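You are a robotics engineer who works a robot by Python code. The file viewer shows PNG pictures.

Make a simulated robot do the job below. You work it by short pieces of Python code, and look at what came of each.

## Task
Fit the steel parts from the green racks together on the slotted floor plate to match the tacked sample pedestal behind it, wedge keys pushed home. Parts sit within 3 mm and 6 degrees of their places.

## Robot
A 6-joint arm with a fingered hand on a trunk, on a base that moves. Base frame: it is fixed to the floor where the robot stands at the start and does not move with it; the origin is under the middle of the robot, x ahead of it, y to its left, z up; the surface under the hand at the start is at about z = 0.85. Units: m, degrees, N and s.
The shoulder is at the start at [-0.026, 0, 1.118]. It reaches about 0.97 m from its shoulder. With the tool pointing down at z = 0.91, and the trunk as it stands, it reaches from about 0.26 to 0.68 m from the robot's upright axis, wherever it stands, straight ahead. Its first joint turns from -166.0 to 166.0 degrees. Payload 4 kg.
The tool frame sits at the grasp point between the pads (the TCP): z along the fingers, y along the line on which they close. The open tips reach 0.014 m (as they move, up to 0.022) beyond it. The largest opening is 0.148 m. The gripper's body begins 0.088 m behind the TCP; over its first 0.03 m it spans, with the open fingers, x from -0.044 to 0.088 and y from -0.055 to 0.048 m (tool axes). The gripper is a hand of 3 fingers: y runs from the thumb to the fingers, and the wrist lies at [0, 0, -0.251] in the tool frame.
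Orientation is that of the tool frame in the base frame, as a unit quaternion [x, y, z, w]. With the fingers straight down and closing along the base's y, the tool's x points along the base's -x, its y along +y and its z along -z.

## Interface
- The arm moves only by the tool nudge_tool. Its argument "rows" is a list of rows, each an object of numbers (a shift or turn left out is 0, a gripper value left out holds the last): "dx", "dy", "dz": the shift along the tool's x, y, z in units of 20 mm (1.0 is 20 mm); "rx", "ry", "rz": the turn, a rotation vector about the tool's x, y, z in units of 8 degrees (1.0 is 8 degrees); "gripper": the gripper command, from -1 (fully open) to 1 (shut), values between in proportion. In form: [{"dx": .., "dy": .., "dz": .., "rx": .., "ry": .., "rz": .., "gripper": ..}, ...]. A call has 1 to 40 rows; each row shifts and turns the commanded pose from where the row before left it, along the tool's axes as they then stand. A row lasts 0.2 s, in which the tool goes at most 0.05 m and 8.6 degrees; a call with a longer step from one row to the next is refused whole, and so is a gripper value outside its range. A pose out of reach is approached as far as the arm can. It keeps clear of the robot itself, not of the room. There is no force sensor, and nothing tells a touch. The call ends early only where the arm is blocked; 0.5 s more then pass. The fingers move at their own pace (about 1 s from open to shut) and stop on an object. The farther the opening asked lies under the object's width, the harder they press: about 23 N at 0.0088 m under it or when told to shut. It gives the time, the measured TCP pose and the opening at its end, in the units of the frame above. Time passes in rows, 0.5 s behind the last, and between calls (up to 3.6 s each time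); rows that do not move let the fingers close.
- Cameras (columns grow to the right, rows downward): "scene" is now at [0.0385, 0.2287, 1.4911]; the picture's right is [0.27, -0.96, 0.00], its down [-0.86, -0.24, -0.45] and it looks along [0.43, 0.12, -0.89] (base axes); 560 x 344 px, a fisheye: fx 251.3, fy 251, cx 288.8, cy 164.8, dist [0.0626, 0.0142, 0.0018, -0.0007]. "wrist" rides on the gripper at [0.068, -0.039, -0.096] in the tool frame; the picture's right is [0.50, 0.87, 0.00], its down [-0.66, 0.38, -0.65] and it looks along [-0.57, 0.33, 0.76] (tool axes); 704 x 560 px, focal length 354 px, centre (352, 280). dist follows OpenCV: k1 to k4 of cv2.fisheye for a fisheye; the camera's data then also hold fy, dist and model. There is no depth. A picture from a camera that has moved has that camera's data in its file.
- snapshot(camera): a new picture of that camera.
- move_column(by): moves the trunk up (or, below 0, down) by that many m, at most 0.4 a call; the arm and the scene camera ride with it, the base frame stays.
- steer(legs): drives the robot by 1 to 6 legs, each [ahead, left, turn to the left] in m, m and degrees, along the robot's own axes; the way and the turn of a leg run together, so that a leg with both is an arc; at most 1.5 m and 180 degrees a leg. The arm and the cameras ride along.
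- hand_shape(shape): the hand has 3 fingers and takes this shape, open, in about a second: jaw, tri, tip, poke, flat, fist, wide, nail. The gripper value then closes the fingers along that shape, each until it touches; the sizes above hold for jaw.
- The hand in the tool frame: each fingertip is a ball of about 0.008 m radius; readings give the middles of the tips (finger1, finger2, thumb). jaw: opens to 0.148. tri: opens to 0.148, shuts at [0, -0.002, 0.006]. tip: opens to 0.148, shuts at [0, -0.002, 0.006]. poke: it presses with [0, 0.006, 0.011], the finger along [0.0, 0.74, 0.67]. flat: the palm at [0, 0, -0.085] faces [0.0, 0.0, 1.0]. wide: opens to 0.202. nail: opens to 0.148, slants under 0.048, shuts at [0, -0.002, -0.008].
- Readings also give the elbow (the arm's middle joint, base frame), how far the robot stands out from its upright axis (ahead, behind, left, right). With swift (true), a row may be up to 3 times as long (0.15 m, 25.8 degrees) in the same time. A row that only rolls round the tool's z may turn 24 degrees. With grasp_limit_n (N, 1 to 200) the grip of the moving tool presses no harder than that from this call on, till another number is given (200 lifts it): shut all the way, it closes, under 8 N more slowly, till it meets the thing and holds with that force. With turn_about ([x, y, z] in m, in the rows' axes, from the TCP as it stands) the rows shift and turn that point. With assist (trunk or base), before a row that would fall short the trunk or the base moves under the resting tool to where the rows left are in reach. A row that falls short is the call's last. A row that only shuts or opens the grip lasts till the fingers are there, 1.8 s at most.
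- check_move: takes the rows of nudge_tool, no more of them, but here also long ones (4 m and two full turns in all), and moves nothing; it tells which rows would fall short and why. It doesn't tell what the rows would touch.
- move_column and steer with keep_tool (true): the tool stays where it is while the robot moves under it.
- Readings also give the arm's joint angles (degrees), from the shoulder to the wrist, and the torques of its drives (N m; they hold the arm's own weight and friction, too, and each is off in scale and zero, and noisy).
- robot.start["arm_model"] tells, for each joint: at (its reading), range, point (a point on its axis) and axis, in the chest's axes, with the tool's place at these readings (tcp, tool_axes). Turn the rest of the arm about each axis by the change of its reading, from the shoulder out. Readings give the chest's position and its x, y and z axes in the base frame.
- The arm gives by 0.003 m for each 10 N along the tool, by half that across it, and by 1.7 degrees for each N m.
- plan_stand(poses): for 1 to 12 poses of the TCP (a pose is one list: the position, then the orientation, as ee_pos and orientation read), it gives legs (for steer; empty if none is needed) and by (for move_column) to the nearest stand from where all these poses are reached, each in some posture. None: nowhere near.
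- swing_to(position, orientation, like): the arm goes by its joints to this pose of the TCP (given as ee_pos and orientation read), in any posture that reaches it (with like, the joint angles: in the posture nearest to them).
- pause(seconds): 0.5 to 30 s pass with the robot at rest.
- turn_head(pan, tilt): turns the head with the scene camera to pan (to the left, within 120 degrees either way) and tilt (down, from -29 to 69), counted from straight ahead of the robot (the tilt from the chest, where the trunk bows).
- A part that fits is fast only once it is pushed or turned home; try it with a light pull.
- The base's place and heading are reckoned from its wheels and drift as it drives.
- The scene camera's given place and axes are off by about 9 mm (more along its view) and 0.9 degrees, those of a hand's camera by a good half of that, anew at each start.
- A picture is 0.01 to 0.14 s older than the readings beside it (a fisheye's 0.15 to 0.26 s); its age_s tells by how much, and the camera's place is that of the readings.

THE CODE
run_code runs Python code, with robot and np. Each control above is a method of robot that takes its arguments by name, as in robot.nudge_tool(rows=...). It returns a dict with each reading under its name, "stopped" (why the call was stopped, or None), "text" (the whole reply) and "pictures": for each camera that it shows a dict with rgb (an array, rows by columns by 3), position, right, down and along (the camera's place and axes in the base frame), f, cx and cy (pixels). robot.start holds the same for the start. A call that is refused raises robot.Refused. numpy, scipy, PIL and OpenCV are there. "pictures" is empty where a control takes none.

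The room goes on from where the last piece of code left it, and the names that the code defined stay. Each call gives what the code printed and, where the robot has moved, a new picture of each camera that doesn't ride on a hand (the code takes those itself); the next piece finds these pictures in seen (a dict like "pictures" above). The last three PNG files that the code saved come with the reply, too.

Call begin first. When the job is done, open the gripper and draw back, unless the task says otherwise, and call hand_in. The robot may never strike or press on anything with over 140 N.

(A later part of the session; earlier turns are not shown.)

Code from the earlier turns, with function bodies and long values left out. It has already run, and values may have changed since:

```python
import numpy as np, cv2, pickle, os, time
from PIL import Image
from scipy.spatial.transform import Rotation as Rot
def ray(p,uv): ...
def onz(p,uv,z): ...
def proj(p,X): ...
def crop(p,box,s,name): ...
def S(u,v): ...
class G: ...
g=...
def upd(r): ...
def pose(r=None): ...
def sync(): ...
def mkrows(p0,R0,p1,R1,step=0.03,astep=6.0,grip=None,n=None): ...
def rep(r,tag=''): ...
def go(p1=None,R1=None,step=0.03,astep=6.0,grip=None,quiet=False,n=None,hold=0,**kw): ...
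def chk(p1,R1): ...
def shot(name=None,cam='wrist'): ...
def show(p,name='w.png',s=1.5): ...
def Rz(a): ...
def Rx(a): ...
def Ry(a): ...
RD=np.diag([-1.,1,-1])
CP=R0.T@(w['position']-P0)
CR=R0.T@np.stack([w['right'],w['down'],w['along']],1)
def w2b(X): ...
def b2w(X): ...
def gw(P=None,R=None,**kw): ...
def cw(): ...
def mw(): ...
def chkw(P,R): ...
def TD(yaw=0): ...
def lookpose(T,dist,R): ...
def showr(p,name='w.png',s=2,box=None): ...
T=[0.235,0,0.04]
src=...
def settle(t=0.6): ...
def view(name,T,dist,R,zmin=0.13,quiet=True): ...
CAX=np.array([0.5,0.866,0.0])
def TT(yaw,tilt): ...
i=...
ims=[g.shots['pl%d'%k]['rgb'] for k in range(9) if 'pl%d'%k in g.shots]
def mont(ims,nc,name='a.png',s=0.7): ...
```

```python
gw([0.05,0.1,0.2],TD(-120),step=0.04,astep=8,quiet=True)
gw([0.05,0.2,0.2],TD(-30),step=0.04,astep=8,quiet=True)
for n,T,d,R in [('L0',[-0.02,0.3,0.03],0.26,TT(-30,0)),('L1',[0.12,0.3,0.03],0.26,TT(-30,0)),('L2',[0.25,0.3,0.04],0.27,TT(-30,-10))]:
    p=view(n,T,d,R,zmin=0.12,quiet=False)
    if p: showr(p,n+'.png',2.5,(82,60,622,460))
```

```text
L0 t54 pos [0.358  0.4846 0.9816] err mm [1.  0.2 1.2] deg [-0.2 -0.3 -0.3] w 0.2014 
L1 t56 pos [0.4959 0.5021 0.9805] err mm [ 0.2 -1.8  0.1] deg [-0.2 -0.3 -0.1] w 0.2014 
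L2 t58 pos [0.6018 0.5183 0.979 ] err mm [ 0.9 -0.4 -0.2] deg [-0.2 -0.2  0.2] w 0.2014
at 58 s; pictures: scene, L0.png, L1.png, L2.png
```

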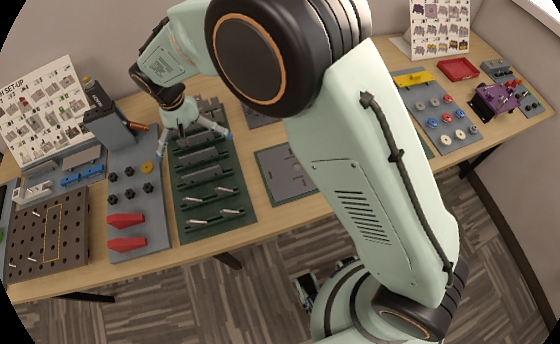

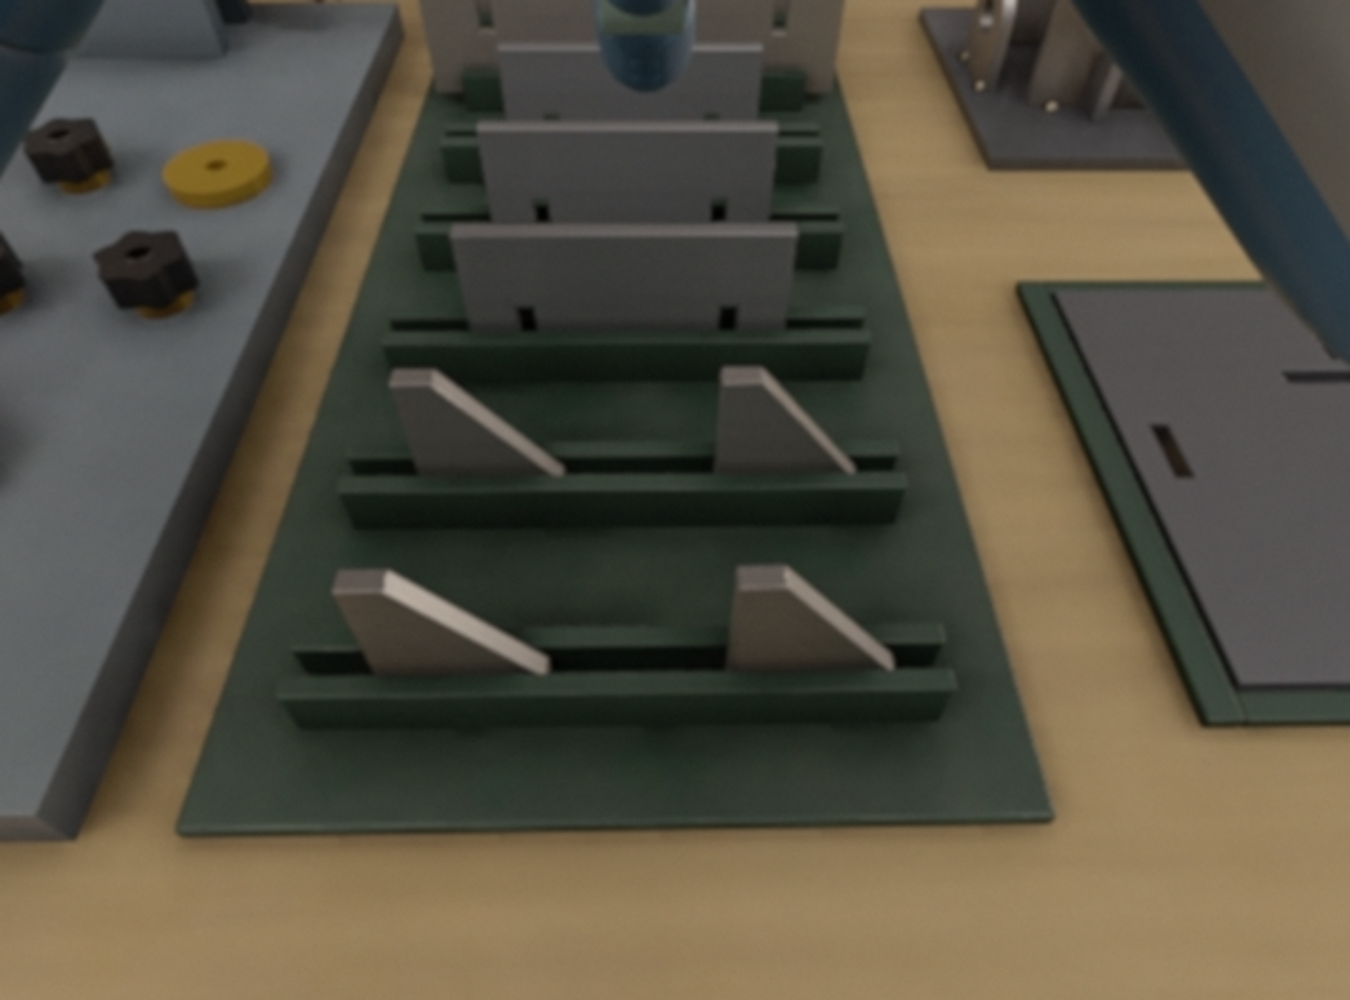

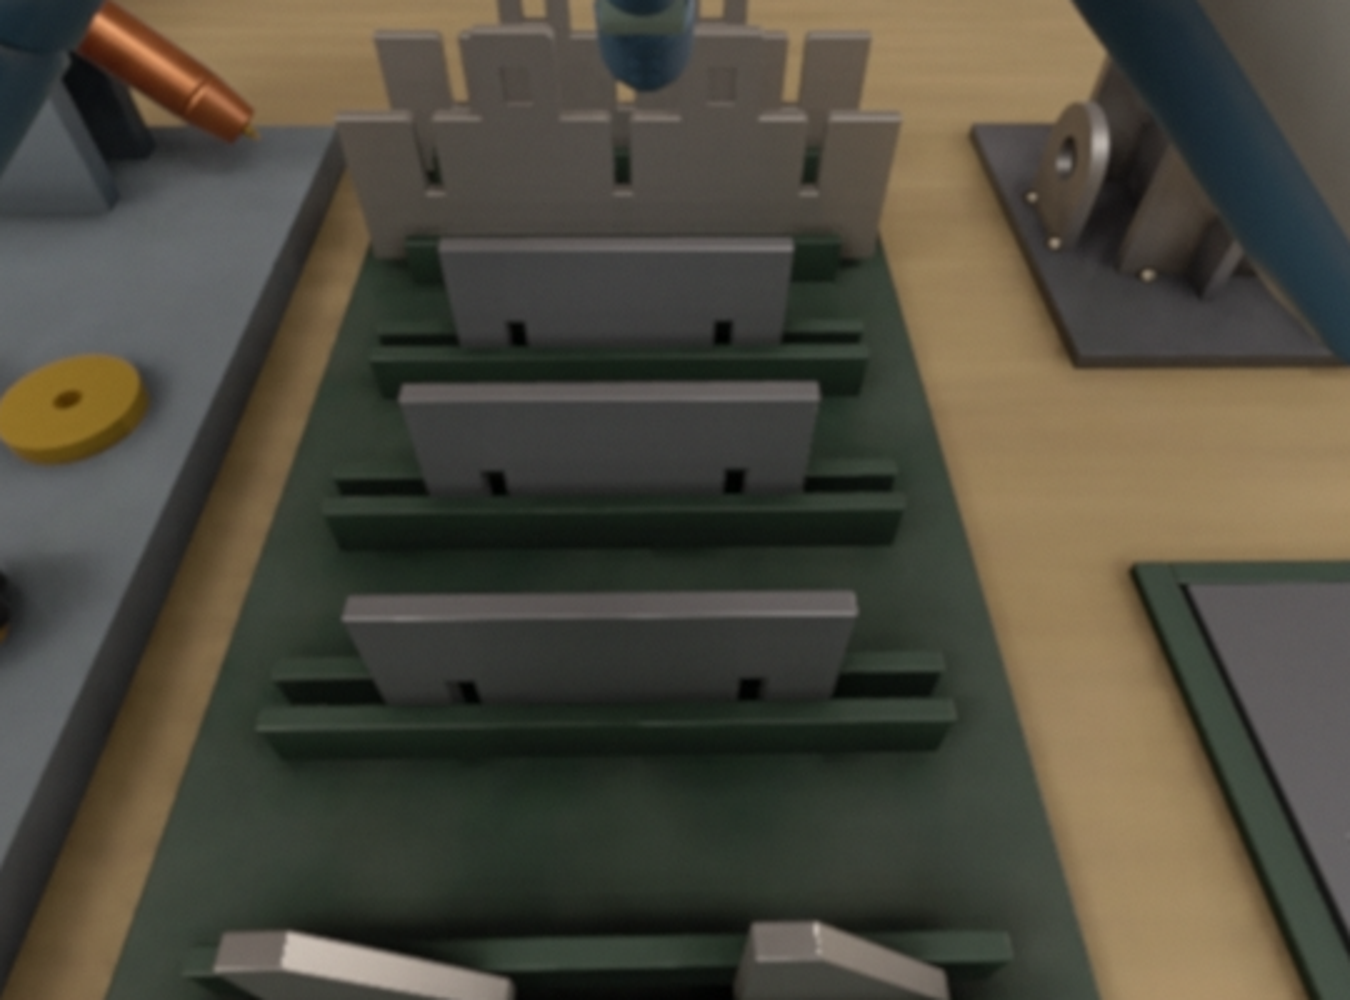

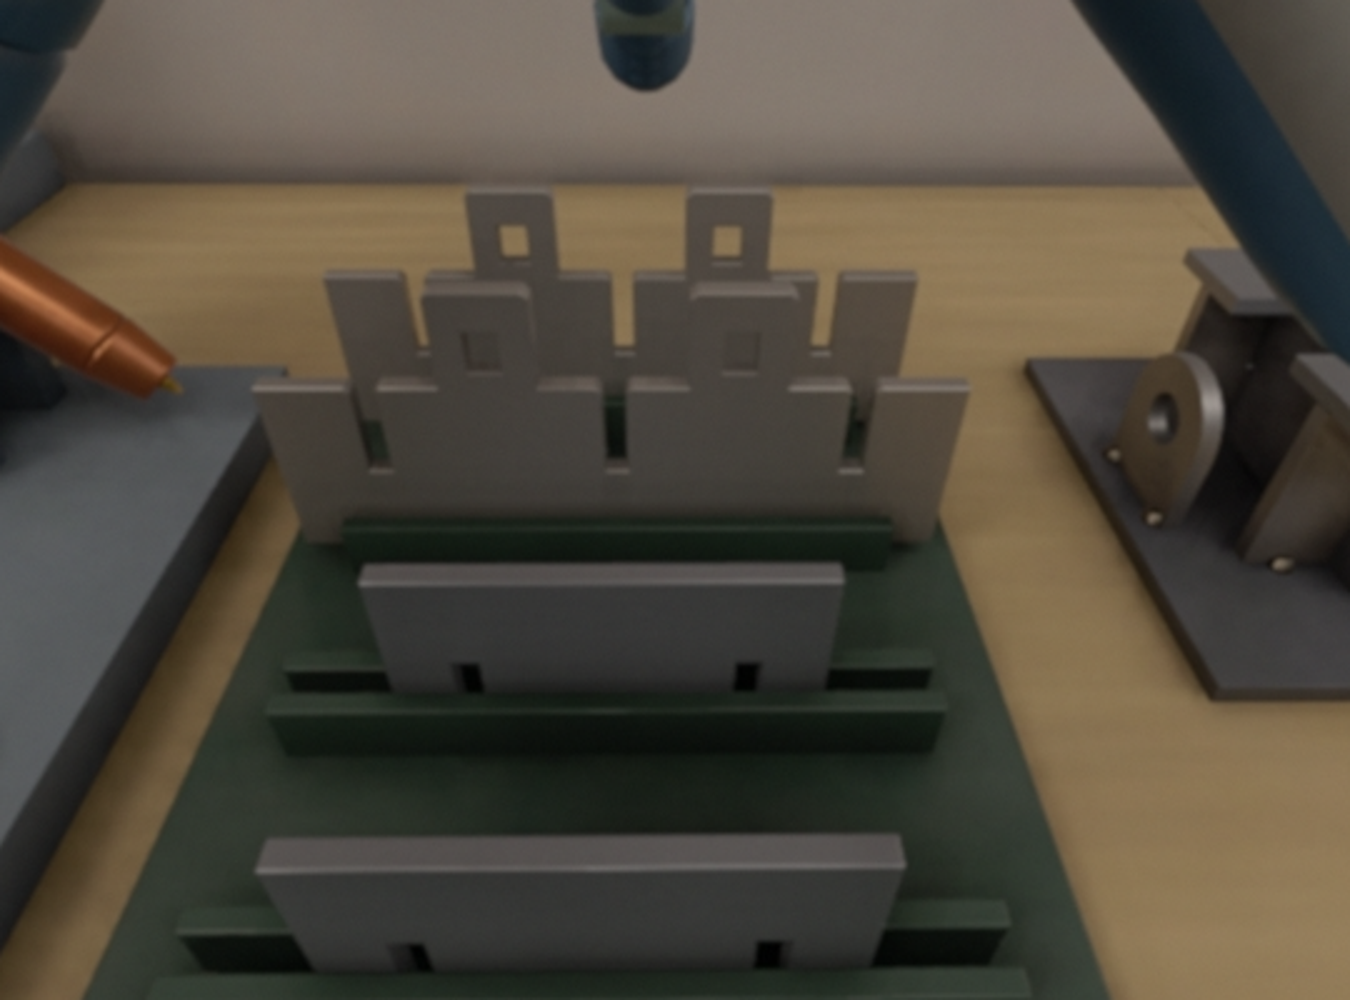

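```python
L=[]
for n,T,d,R in [('L3',[0.25,0.3,0.04],0.26,TT(20,0)),('L4',[0.25,0.3,0.04],0.26,TT(-30,15)),('L5',[0.12,0.3,0.03],0.25,TT(-30,25)),('L6',[0.12,0.3,0.03],0.27,TT(30,0)),('L7',[-0.02,0.3,0.03],0.27,TT(30,0)),('L8',[-0.02,0.3,0.03],0.25,TT(-30,25)),('L9',[0.0,0.3,0.03],0.28,TT(-80,0))]:
    p=view(n,T,d,R,zmin=0.12,quiet=False)
    if p: L.append(p['rgb'][::-1,::-1])
mont(L[:4],2,'a.png',1); mont(L[4:],2,'b.png',1)
```

```text
L3 t61 pos [0.666  0.4557 0.9919] err mm [ 0.6 -0.1  1.5] deg [ 0.1 -0.2 -0.1] w 0.2014 
L4 skip would fall short: row 3 (row 3: the arm is stretched; short by 0.004 m and 2.0 degrees; no clear posture reaches the last pose from here; it does with the base 0.1 m ahead and 0.0 to the left; it does with the tool turned by [6.0, -14.0, -1.0] degrees about the base axes; with assist the robot looks for a place from which the rows are in reach)
fingertips at the last pose, as now bent (base frame): [[0.591, 0.613, 1.037], [0.761, 0.541, 0.995], [0.618, 0.425, 1.039]]
L5 t64 pos [0.5502 0.5112 1.0001] err mm [ 1.3 -0.2 -0.2] deg [-0.4 -0.2  0.1] w 0.2014 
L6 t67 pos [0.5488 0.4225 0.9892] err mm [ 0.4 -1.6  1.2] deg [-0.2 -0.2 -0.2] w 0.2014 
L7 t69 pos [0.4102 0.4033 0.9899] err mm [ 0.5 -1.3  1.9] deg [-0.2 -0.1 -0.1] w 0.2014 
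L8 t72 pos [0.4101 0.491  0.9993] err mm [-0.2 -0.9 -1. ] deg [-0.2  0.1  0.2] w 0.2014 
L9 t75 pos [0.3926 0.5697 0.9963] err mm [ 1.2 -0.1  0.7] deg [0.  0.  0.2] w 0.2014
at 75 s; pictures: scene, a.png, b.png
```

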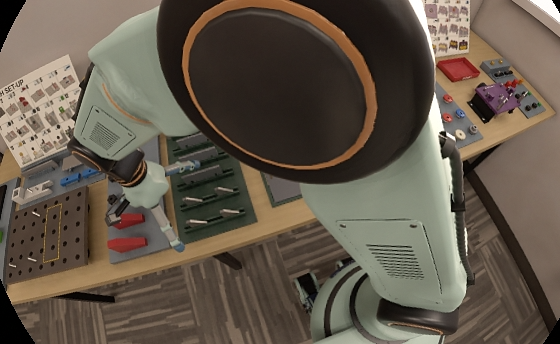

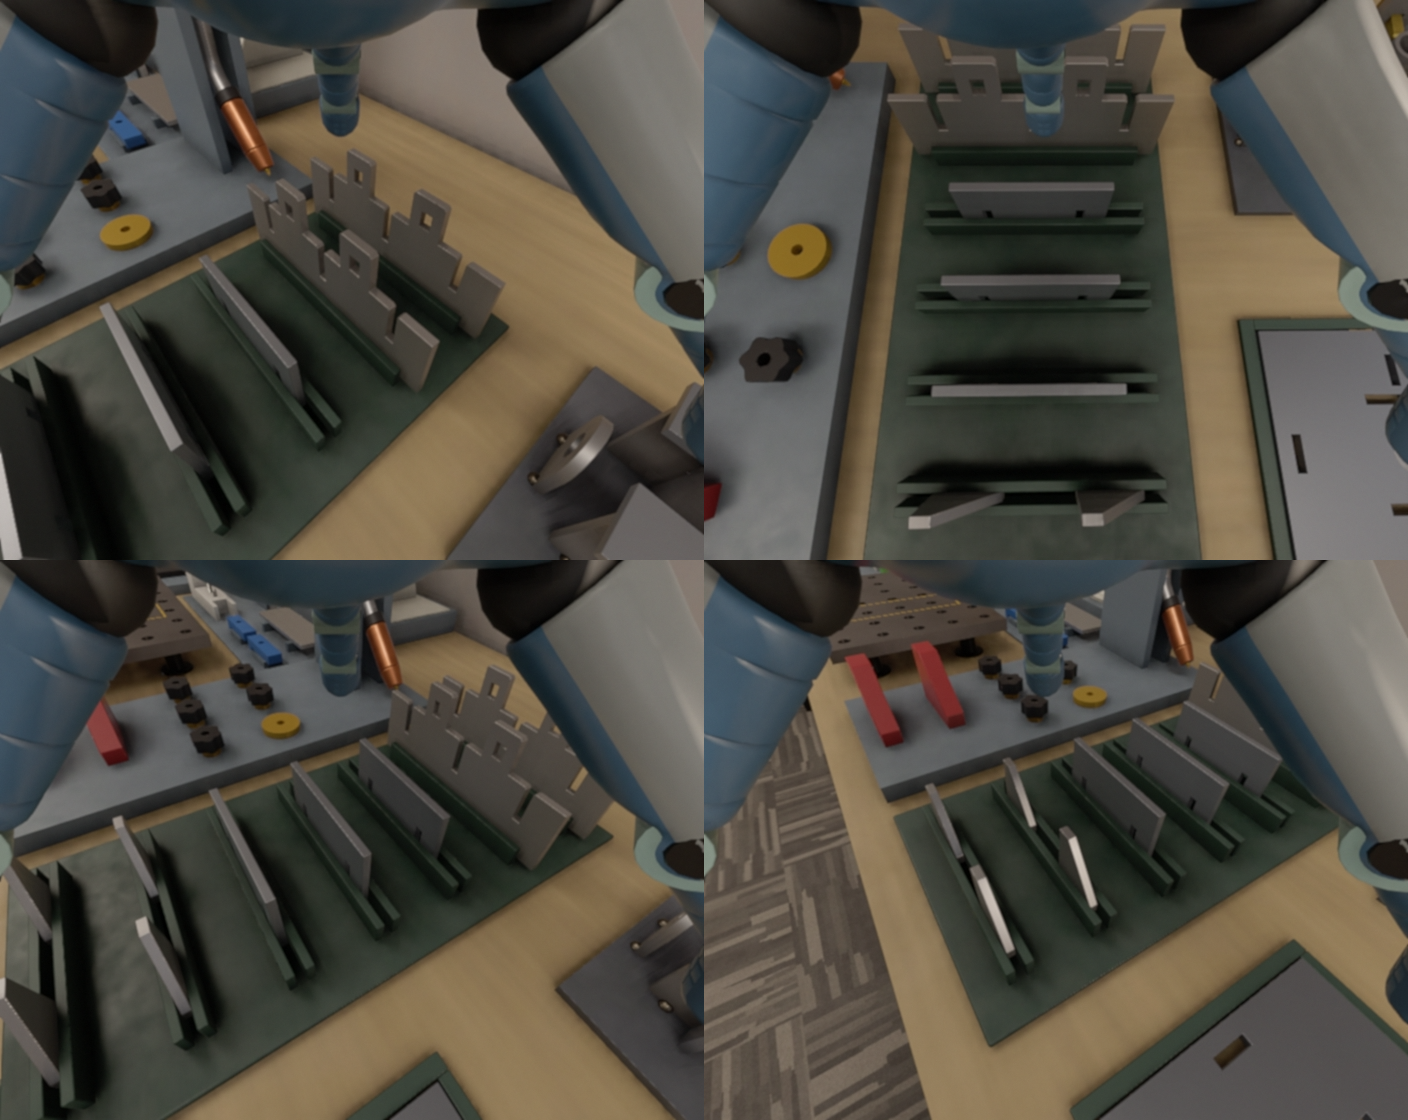

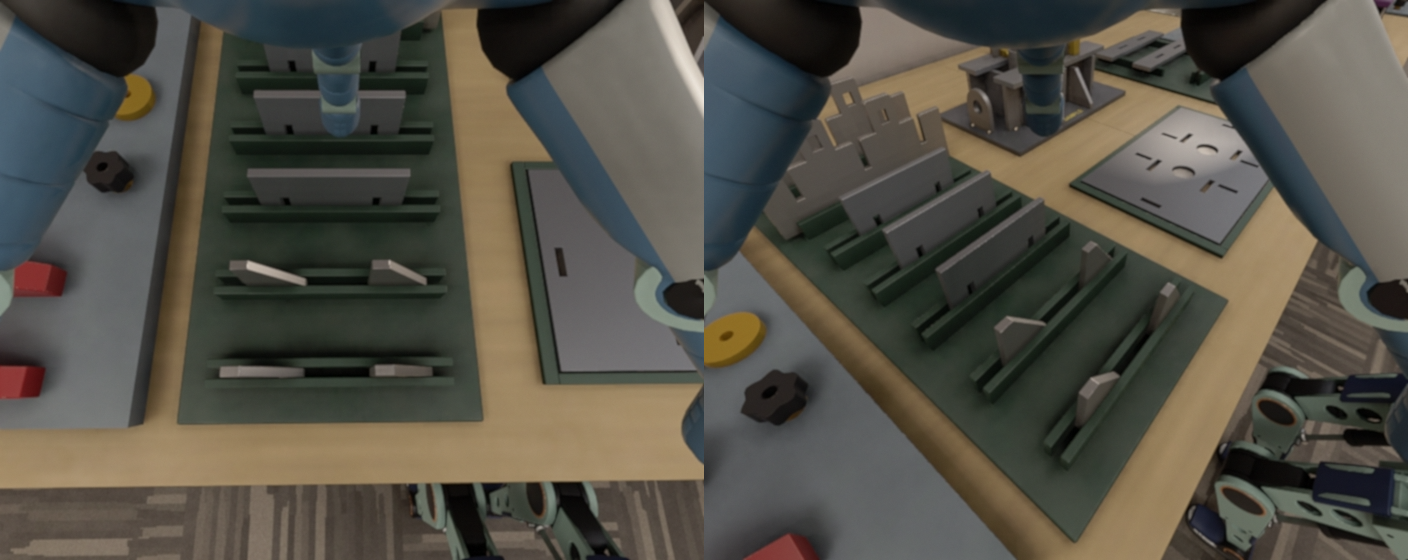

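```python
gw([0.0,0.1,0.2],TD(-60),step=0.04,astep=8,quiet=True)
gw([-0.05,-0.2,0.2],TD(-30),step=0.04,astep=8,quiet=True)
for n,T,d,R in [('R0',[0.03,-0.3,0.02],0.31,TT(-30,0)),('R1',[0.13,-0.3,0.02],0.3,TT(-30,0)),('R2',[0.25,-0.3,0.02],0.3,TT(-30,0))]:
    p=view(n,T,d,R,zmin=0.13,quiet=False)
    if p: showr(p,n+'.png',2.5,(82,60,622,460))
```

```text
R0 t81 pos [ 0.4568 -0.1062  1.0107] err mm [-0.9  1.2  2.4] deg [ 0.   0.1 -0.4] w 0.2014 
R1 t83 pos [ 0.5612 -0.092   1.0005] err mm [-2.   0.6 -0.2] deg [-0.1 -0.1  0.2] w 0.2014 
R2 t85 pos [ 0.6798 -0.0773  1.003 ] err mm [-2.3 -1.4  2.3] deg [-0.1 -0.1  0.2] w 0.2014
at 85 s; pictures: scene, R0.png, R1.png, R2.png
```

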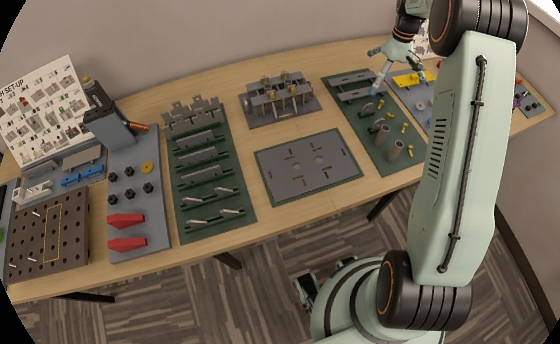

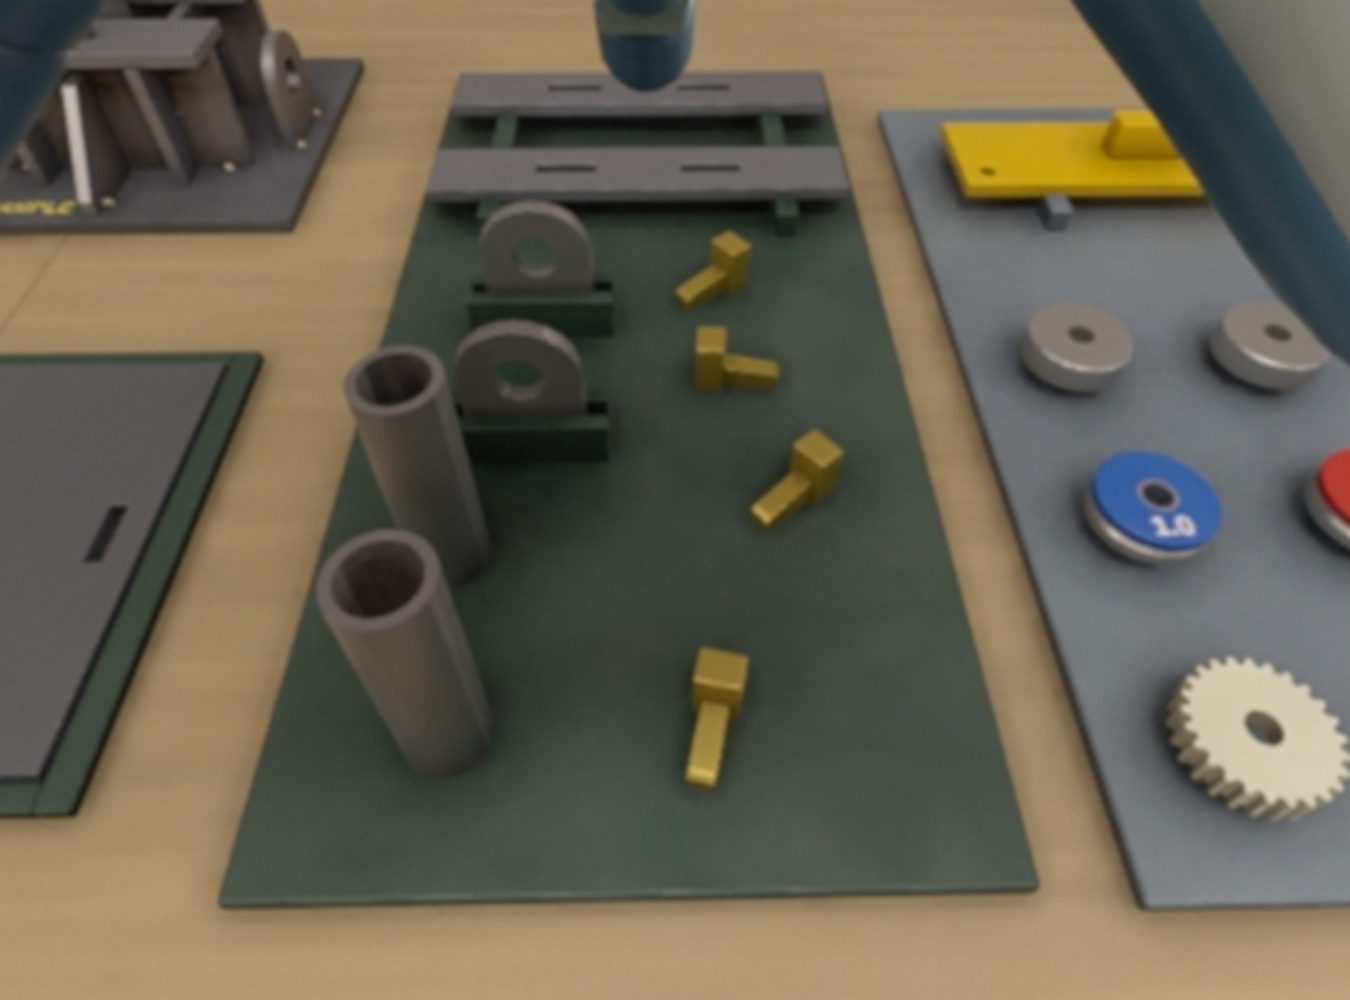

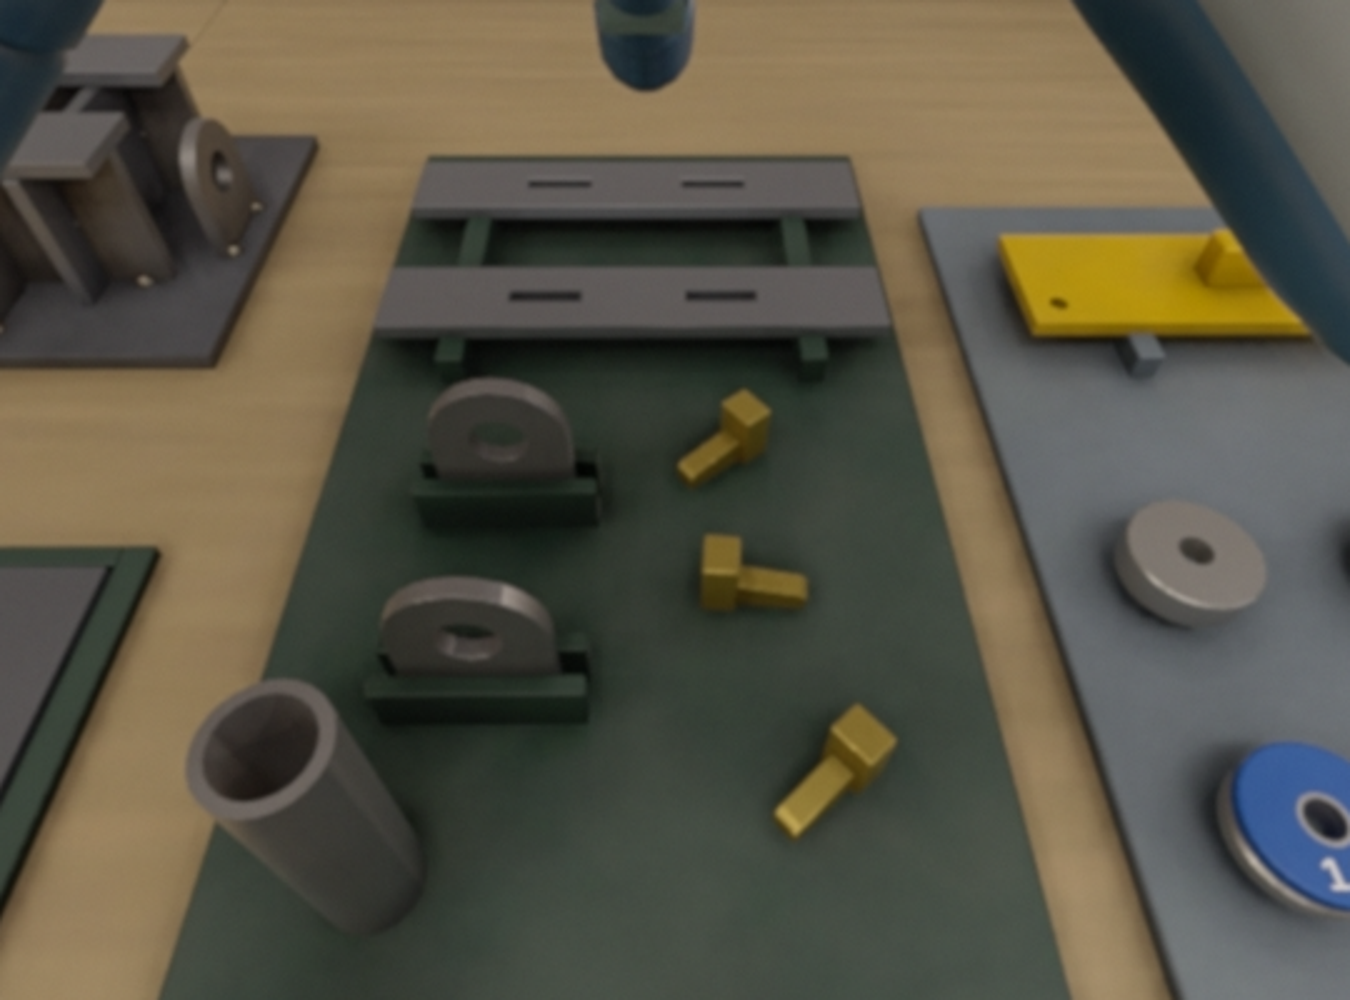

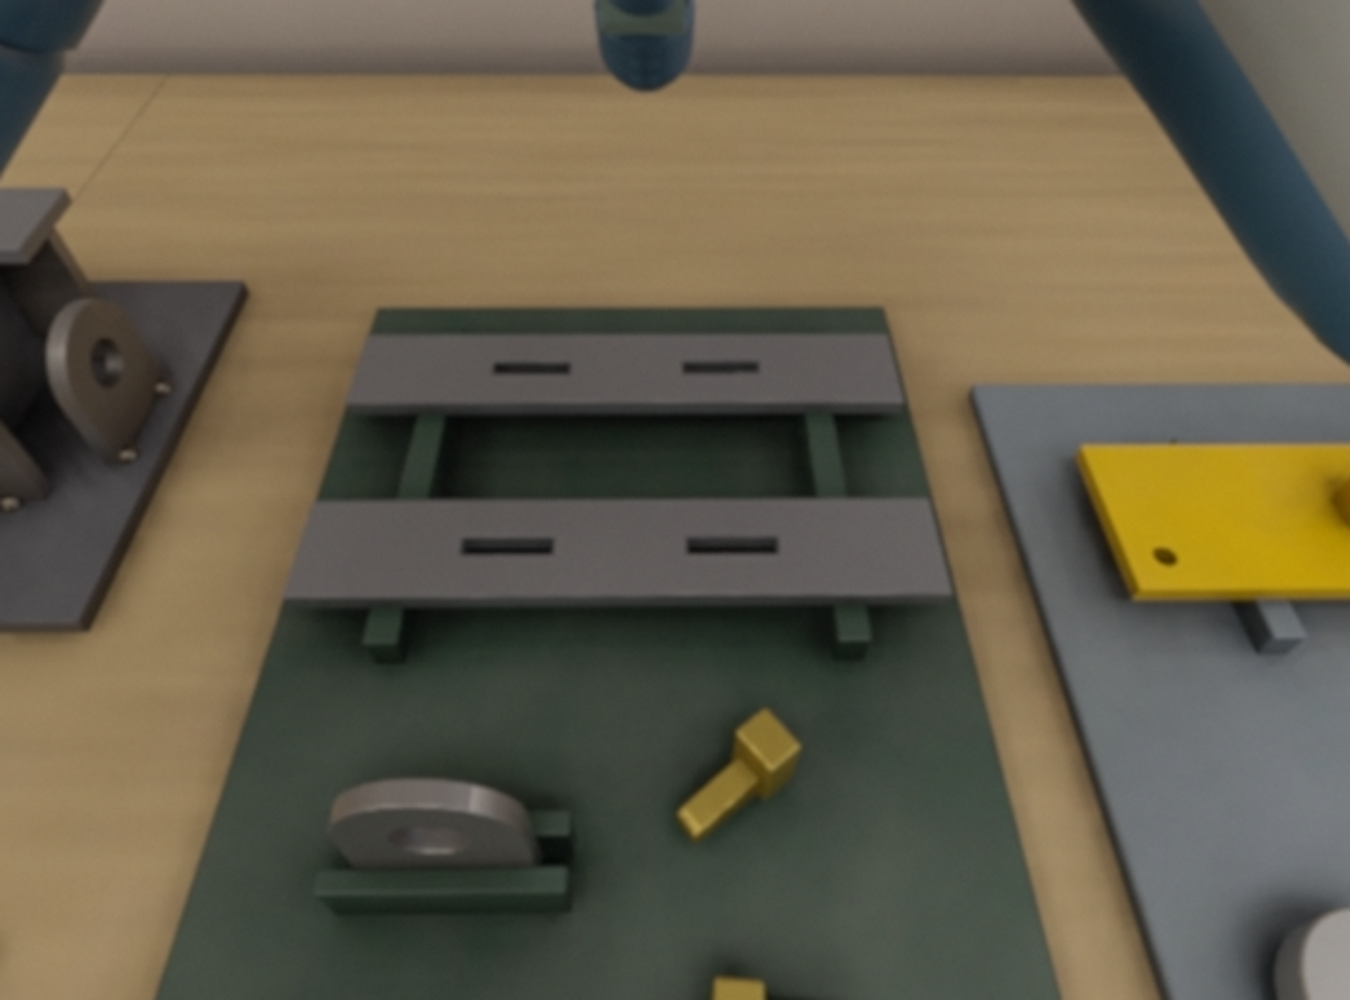

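```python
L=[]
for n,T,d,R in [('R3',[0.25,-0.3,0.02],0.3,TT(-80,0)),('R4',[0.15,-0.3,0.02],0.28,TT(-30,22)),('R5',[0.1,-0.3,0.02],0.32,TT(20,0)),('R6',[0.03,-0.3,0.02],0.28,TT(-30,25)),('R7',[0.03,-0.3,0.02],0.33,TT(-100,0)),('R8',[0.13,-0.3,0.02],0.3,TT(-120,10))]:
    p=view(n,T,d,R,zmin=0.13,quiet=False)
    if p: L.append(p['rgb'][::-1,::-1])
mont(L[:4],2,'a.png',1); mont(L[4:],2,'b.png',1)
```

```text
R3 t88 pos [0.7129 0.017  1.0025] err mm [ 0.1 -2.2  1.8] deg [-0.2  0.1  0.2] w 0.2014 
R4 t91 pos [ 0.6471 -0.0846  1.0173] err mm [ 0.7 -3.8  0.8] deg [-0.2 -0.1 -0. ] w 0.2014 
R5 t94 pos [ 0.5801 -0.1937  1.017 ] err mm [ 0.4 -1.3  1.1] deg [-0.1 -0.4 -0.1] w 0.2014 
R6 t96 pos [ 0.5339 -0.0985  1.0213] err mm [-1.3 -2.   2.1] deg [-0.1  0.  -0.2] w 0.2014 
R7 t100 pos [0.5198 0.0289 1.0249] err mm [ 1.4 -1.7  1.5] deg [ 0.   0.2 -0.1] w 0.2014 
R8 t102 pos [0.6708 0.0122 1.0199] err mm [ 1.5 -2.8  0.6] deg [-0.4  0.1 -0.2] w 0.2014
at 102 s; pictures: scene, a.png, b.png
```

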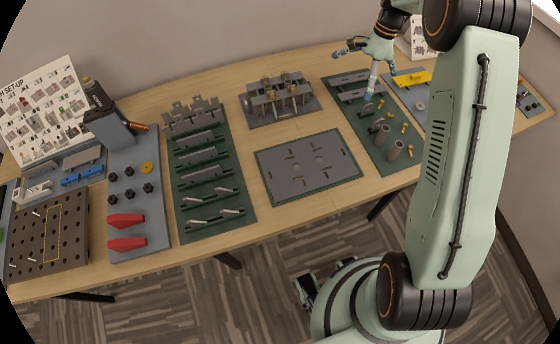

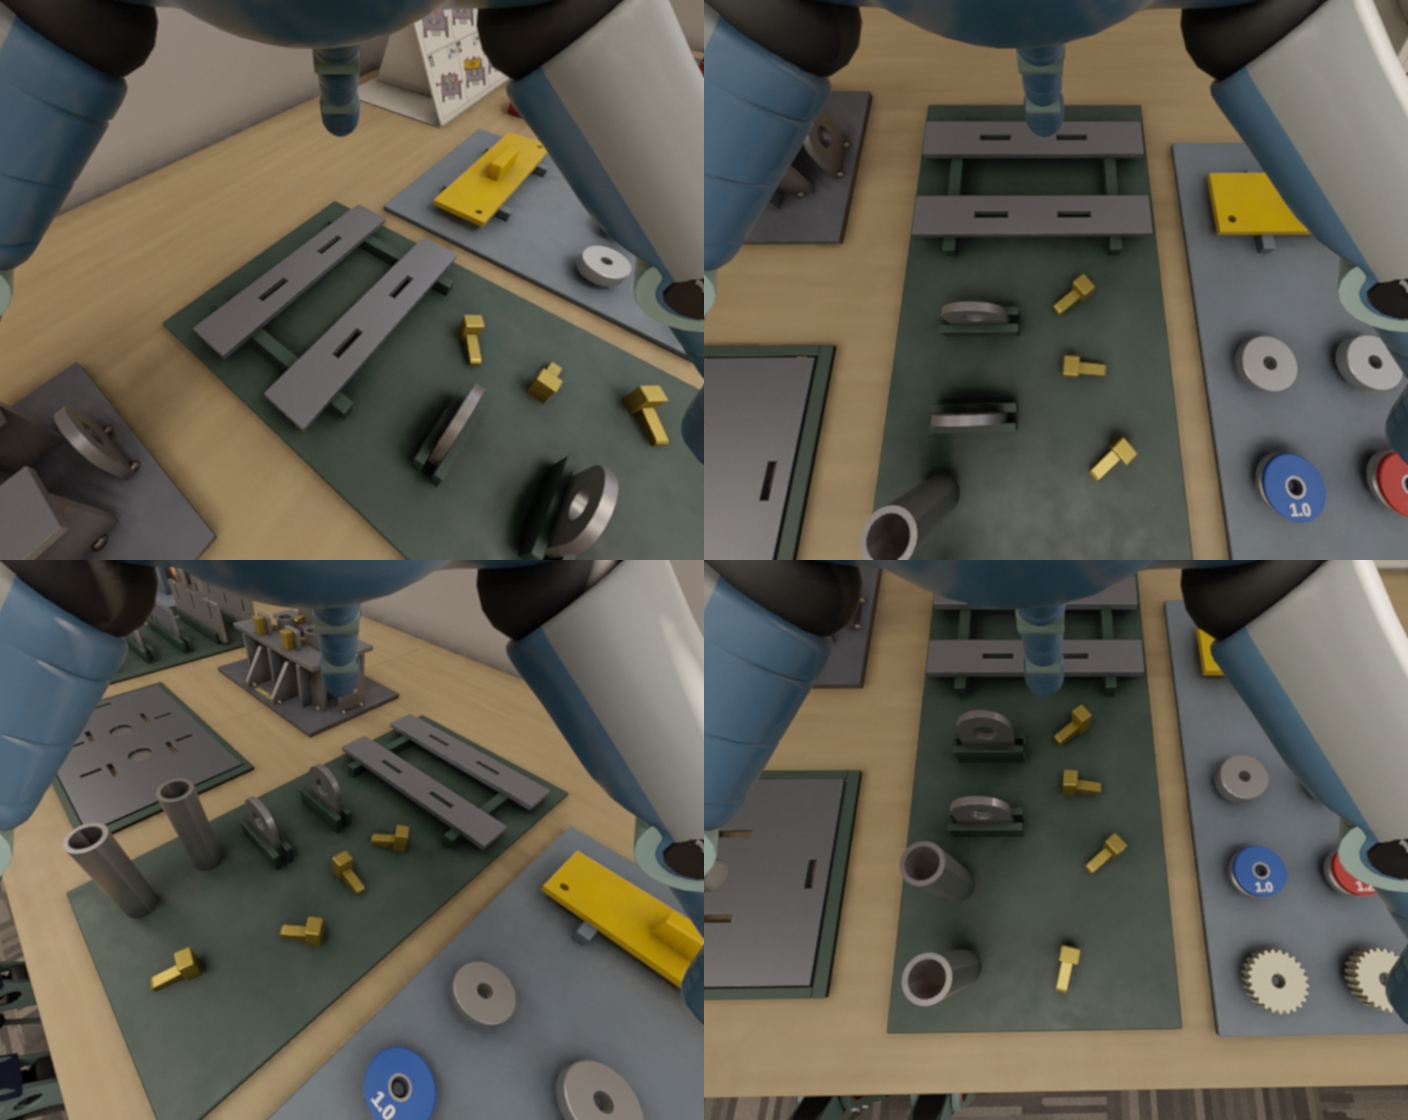

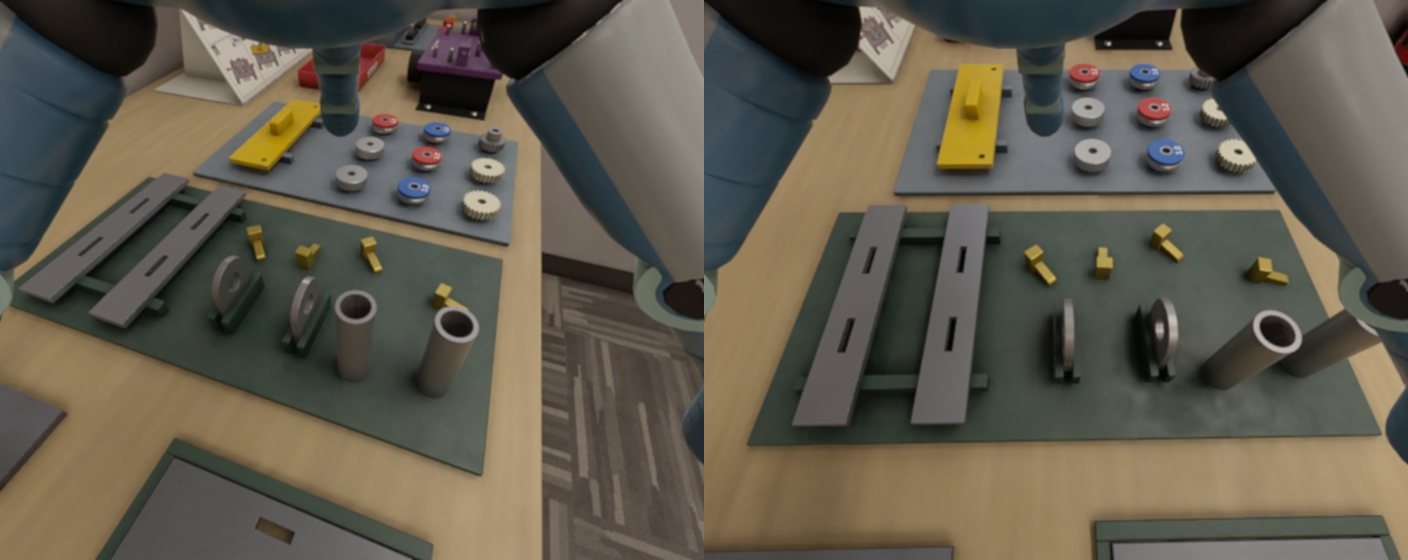

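```python
A=[];B=[]
for n,p in g.shots.items():
    if p.get('model')=='fisheye': continue
    cp_=p['R'].T@(p['position']-p['ee']); cr_=p['R'].T@np.stack([p['right'],p['down'],p['along']],1)
    A.append(cp_); B.append(np.degrees(Rot.from_matrix(cr_@CR.T).as_rotvec()))
    print(n,np.round(cp_*1000,1),np.round(B[-1],2),np.round((p['ee']-p['cp'])*1000,1),p['base'],p['f'],p['age_s'])
print(np.mean(A,0),np.std(A,0),np.mean(B,0),np.std(B,0))
def rect(p,u0,u1,v0,v1,z,res=0.0004):
    # image: up = +u, right = -v
    us=np.arange(u1,u0,-res); vs=np.arange(v1,v0,-res)
    U,V=np.meshgrid(us,vs,indexing='ij')
    X=w2b(np.stack([U.ravel(),V.ravel(),np.full(U.size,z)],1))
    uv=proj(p,X).reshape(U.shape+(2,)).astype(np.float32)
    return cv2.remap(p['rgb'],uv[...,0],uv[...,1],cv2.INTER_CUBIC)
mont([rect(g.shots['pl%d'%k],-0.11,0.11,-0.16,0.16,0.006,0.0006) for k in range(9)],3,'a.png',1)
```

```text
s2 [ 67.2 -40.5 -97.1] [-0.02 -0.06  0.03] [ 0.9 -0.7  0. ] [0.1434, 0.1467, 8.0] 354.1 0.025
s3 [ 67.1 -40.6 -97. ] [-0.02 -0.06  0.03] [ 0.8 -0.6  0. ] [0.1434, 0.1467, 8.0] 354.1 0.023
s4 [ 67.1 -40.5 -97.1] [-0.02 -0.06  0.03] [ 0.8 -0.7  0. ] [0.1434, 0.1467, 8.0] 354.1 0.027
s5 [ 67.1 -40.5 -97.1] [-0.03 -0.06  0.03] [ 0.8 -0.7  0. ] [0.1434, 0.1467, 8.0] 354.1 0.052
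smp0 [ 66.7 -40.4 -96. ] [-0.   -0.09  0.02] [ 0.  -1.1  3.3] [0.1434, 0.1467, 8.0] 354.1 0.031
smp1 [ 66.8 -40.8 -96.7] [-0.06 -0.11  0.  ] [-0.7 -1.9  0.5] [0.1434, 0.1467, 8.0] 354.1 0.026
smp2 [ 65.7 -39.9 -95. ] [-0.08 -0.21 -0.05] [ 1.3 -0.3  0.9] [0.1434, 0.1467, 8.0] 354.1 0.051
pl0 [ 66.7 -39.  -95.1] [ 0.06 -0.02  0.03] [ 1.  -3.8  0.9] [0.1434, 0.1467, 8.0] 354.1 0.042
pl1 [ 66.7 -40.2 -95.8] [ 0.12 -0.09  0.09] [ 1.  -2.6  1. ] [0.1434, 0.1467, 8.0] 354.1 0.036
pl2 [ 68.1 -41.4 -95.5] [-0.03  0.02  0.03] [-0.9 -0.8  1.4] [0.1434, 0.1467, 8.0] 354.1 0.029
pl3 [ 65.8 -39.9 -96.5] [-0.01  0.01  0.1 ] [ 0.6 -2.   1.8] [0.1434, 0.1467, 8.0] 354.1 0.023
pl4 [ 67.3 -37.6 -94.8] [ 0.06 -0.08  0.07] [ 0.5 -1.9  0.9] [0.1434, 0.1467, 8.0] 354.1 0.031
pl5 [ 66.6 -37.  -96.3] [ 0.07 -0.16  0.12] [-0.8  0.4  1.1] [0.1434, 0.1467, 8.0] 354.1 0.042
pl6 [ 69.7 -38.7 -95.5] [ 0.01 -0.14 -0.07] [ 0.6 -0.8  0.4] [0.1434, 0.1467, 8.0] 354.1 0.036
pl7 [ 69.1 -38.5 -96. ] [-0.16  0.04 -0.05] [ 0.4 -0.7  1.1] [0.1434, 0.1467, 8.0] 354.1 0.03
pl8 [ 68.  -38.3 -96.5] [-0.    0.01  0.07] [0.8 0.1 1. ] [0.1434, 0.1467, 8.0] 354.1 0.025
L0 [ 65.6 -40.  -95.3] [0.09 0.06 0.09] [1.  0.2 1.2] [0.1434, 0.1467, 8.0] 354.1 0.04
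L1 [ 67.3 -40.  -95.3] [0.13 0.06 0.19] [ 0.2 -1.8  0.1] [0.1434, 0.1467, 8.0] 354.1 0.034
L2 [ 66.8 -40.4 -96.1] [-0.07 -0.04  0.05] [ 0.9 -0.4 -0.2] [0.1434, 0.1467, 8.0] 354.1 0.046
L3 [ 67.9 -41.2 -95.9] [-0.05 -0.09  0.08] [ 0.6 -0.1  1.5] [0.1434, 0.1467, 8.0] 354.1 0.023
L5 [ 66.9 -41.1 -97.8] [-0.09  0.11  0.07] [ 1.3 -0.2 -0.2] [0.1434, 0.1467, 8.0] 354.1 0.033
L6 [ 67.7 -41.  -95.1] [ 0.02 -0.03 -0.08] [ 0.4 -1.6  1.2] [0.1434, 0.1467, 8.0] 354.1 0.042
L7 [ 68.2 -39.6 -96.7] [ 0.04 -0.12  0.02] [ 0.5 -1.3  1.9] [0.1434, 0.1467, 8.0] 354.1 0.037
L8 [ 66.7 -40.  -96.1] [-0.09 -0.22  0.1 ] [-0.2 -0.9 -1. ] [0.1434, 0.1467, 8.0] 354.1 0.03
L9 [ 66.6 -38.6 -95. ] [ 0.05 -0.13  0.07] [ 1.2 -0.1  0.7] [0.1434, 0.1467, 8.0] 354.1 0.024
R0 [ 66.5 -40.3 -95.4] [-0.05  0.02 -0.05] [-0.9  1.2  2.4] [0.1434, 0.1467, 8.0] 354.1 0.043
R1 [ 65.9 -40.9 -96.4] [-0.13  0.07  0.06] [-2.   0.6 -0.2] [0.1434, 0.1467, 8.0] 354.1 0.038
R2 [ 66.1 -40.3 -96.2] [-0.05  0.12  0.17] [-2.3 -1.4  2.3] [0.1434, 0.1467, 8.0] 354.1 0.05
R3 [ 68.  -39.6 -95.3] [-0.1  -0.07  0.22] [ 0.1 -2.2  1.8] [0.1434, 0.1467, 8.0] 354.1 0.026
R4 [ 67.4 -39.6 -95.9] [-0.02 -0.08 -0.02] [ 0.7 -3.8  0.8] [0.1434, 0.1467, 8.0] 354.1 0.053
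R5 [ 67.8 -40.2 -96. ] [0.04 0.07 0.09] [ 0.4 -1.3  1.1] [0.1434, 0.1467, 8.0] 354.1 0.047
R6 [ 65.9 -39.  -96.2] [ 0.08 -0.15 -0.07] [-1.3 -2.   2.1] [0.1434, 0.1467, 8.0] 354.1 0.024
R7 [ 67.  -37.9 -95.5] [ 0.07  0.12 -0.03] [ 1.4 -1.7  1.5] [0.1434, 0.1467, 8.0] 354.1 0.049
R8 [ 67.2 -37.7 -95.7] [ 0.05 -0.14 -0.05] [ 1.5 -2.8  0.6] [0.1434, 0.1467, 8.0] 354.1 0.027
[ 0.0671 -0.0397 -0.096 ] [0.0009 0.0011 0.0007] [-0.0056 -0.0441  0.0404] [0.0694 0.0892 0.0726]
at 102 s; pictures: a.png
```

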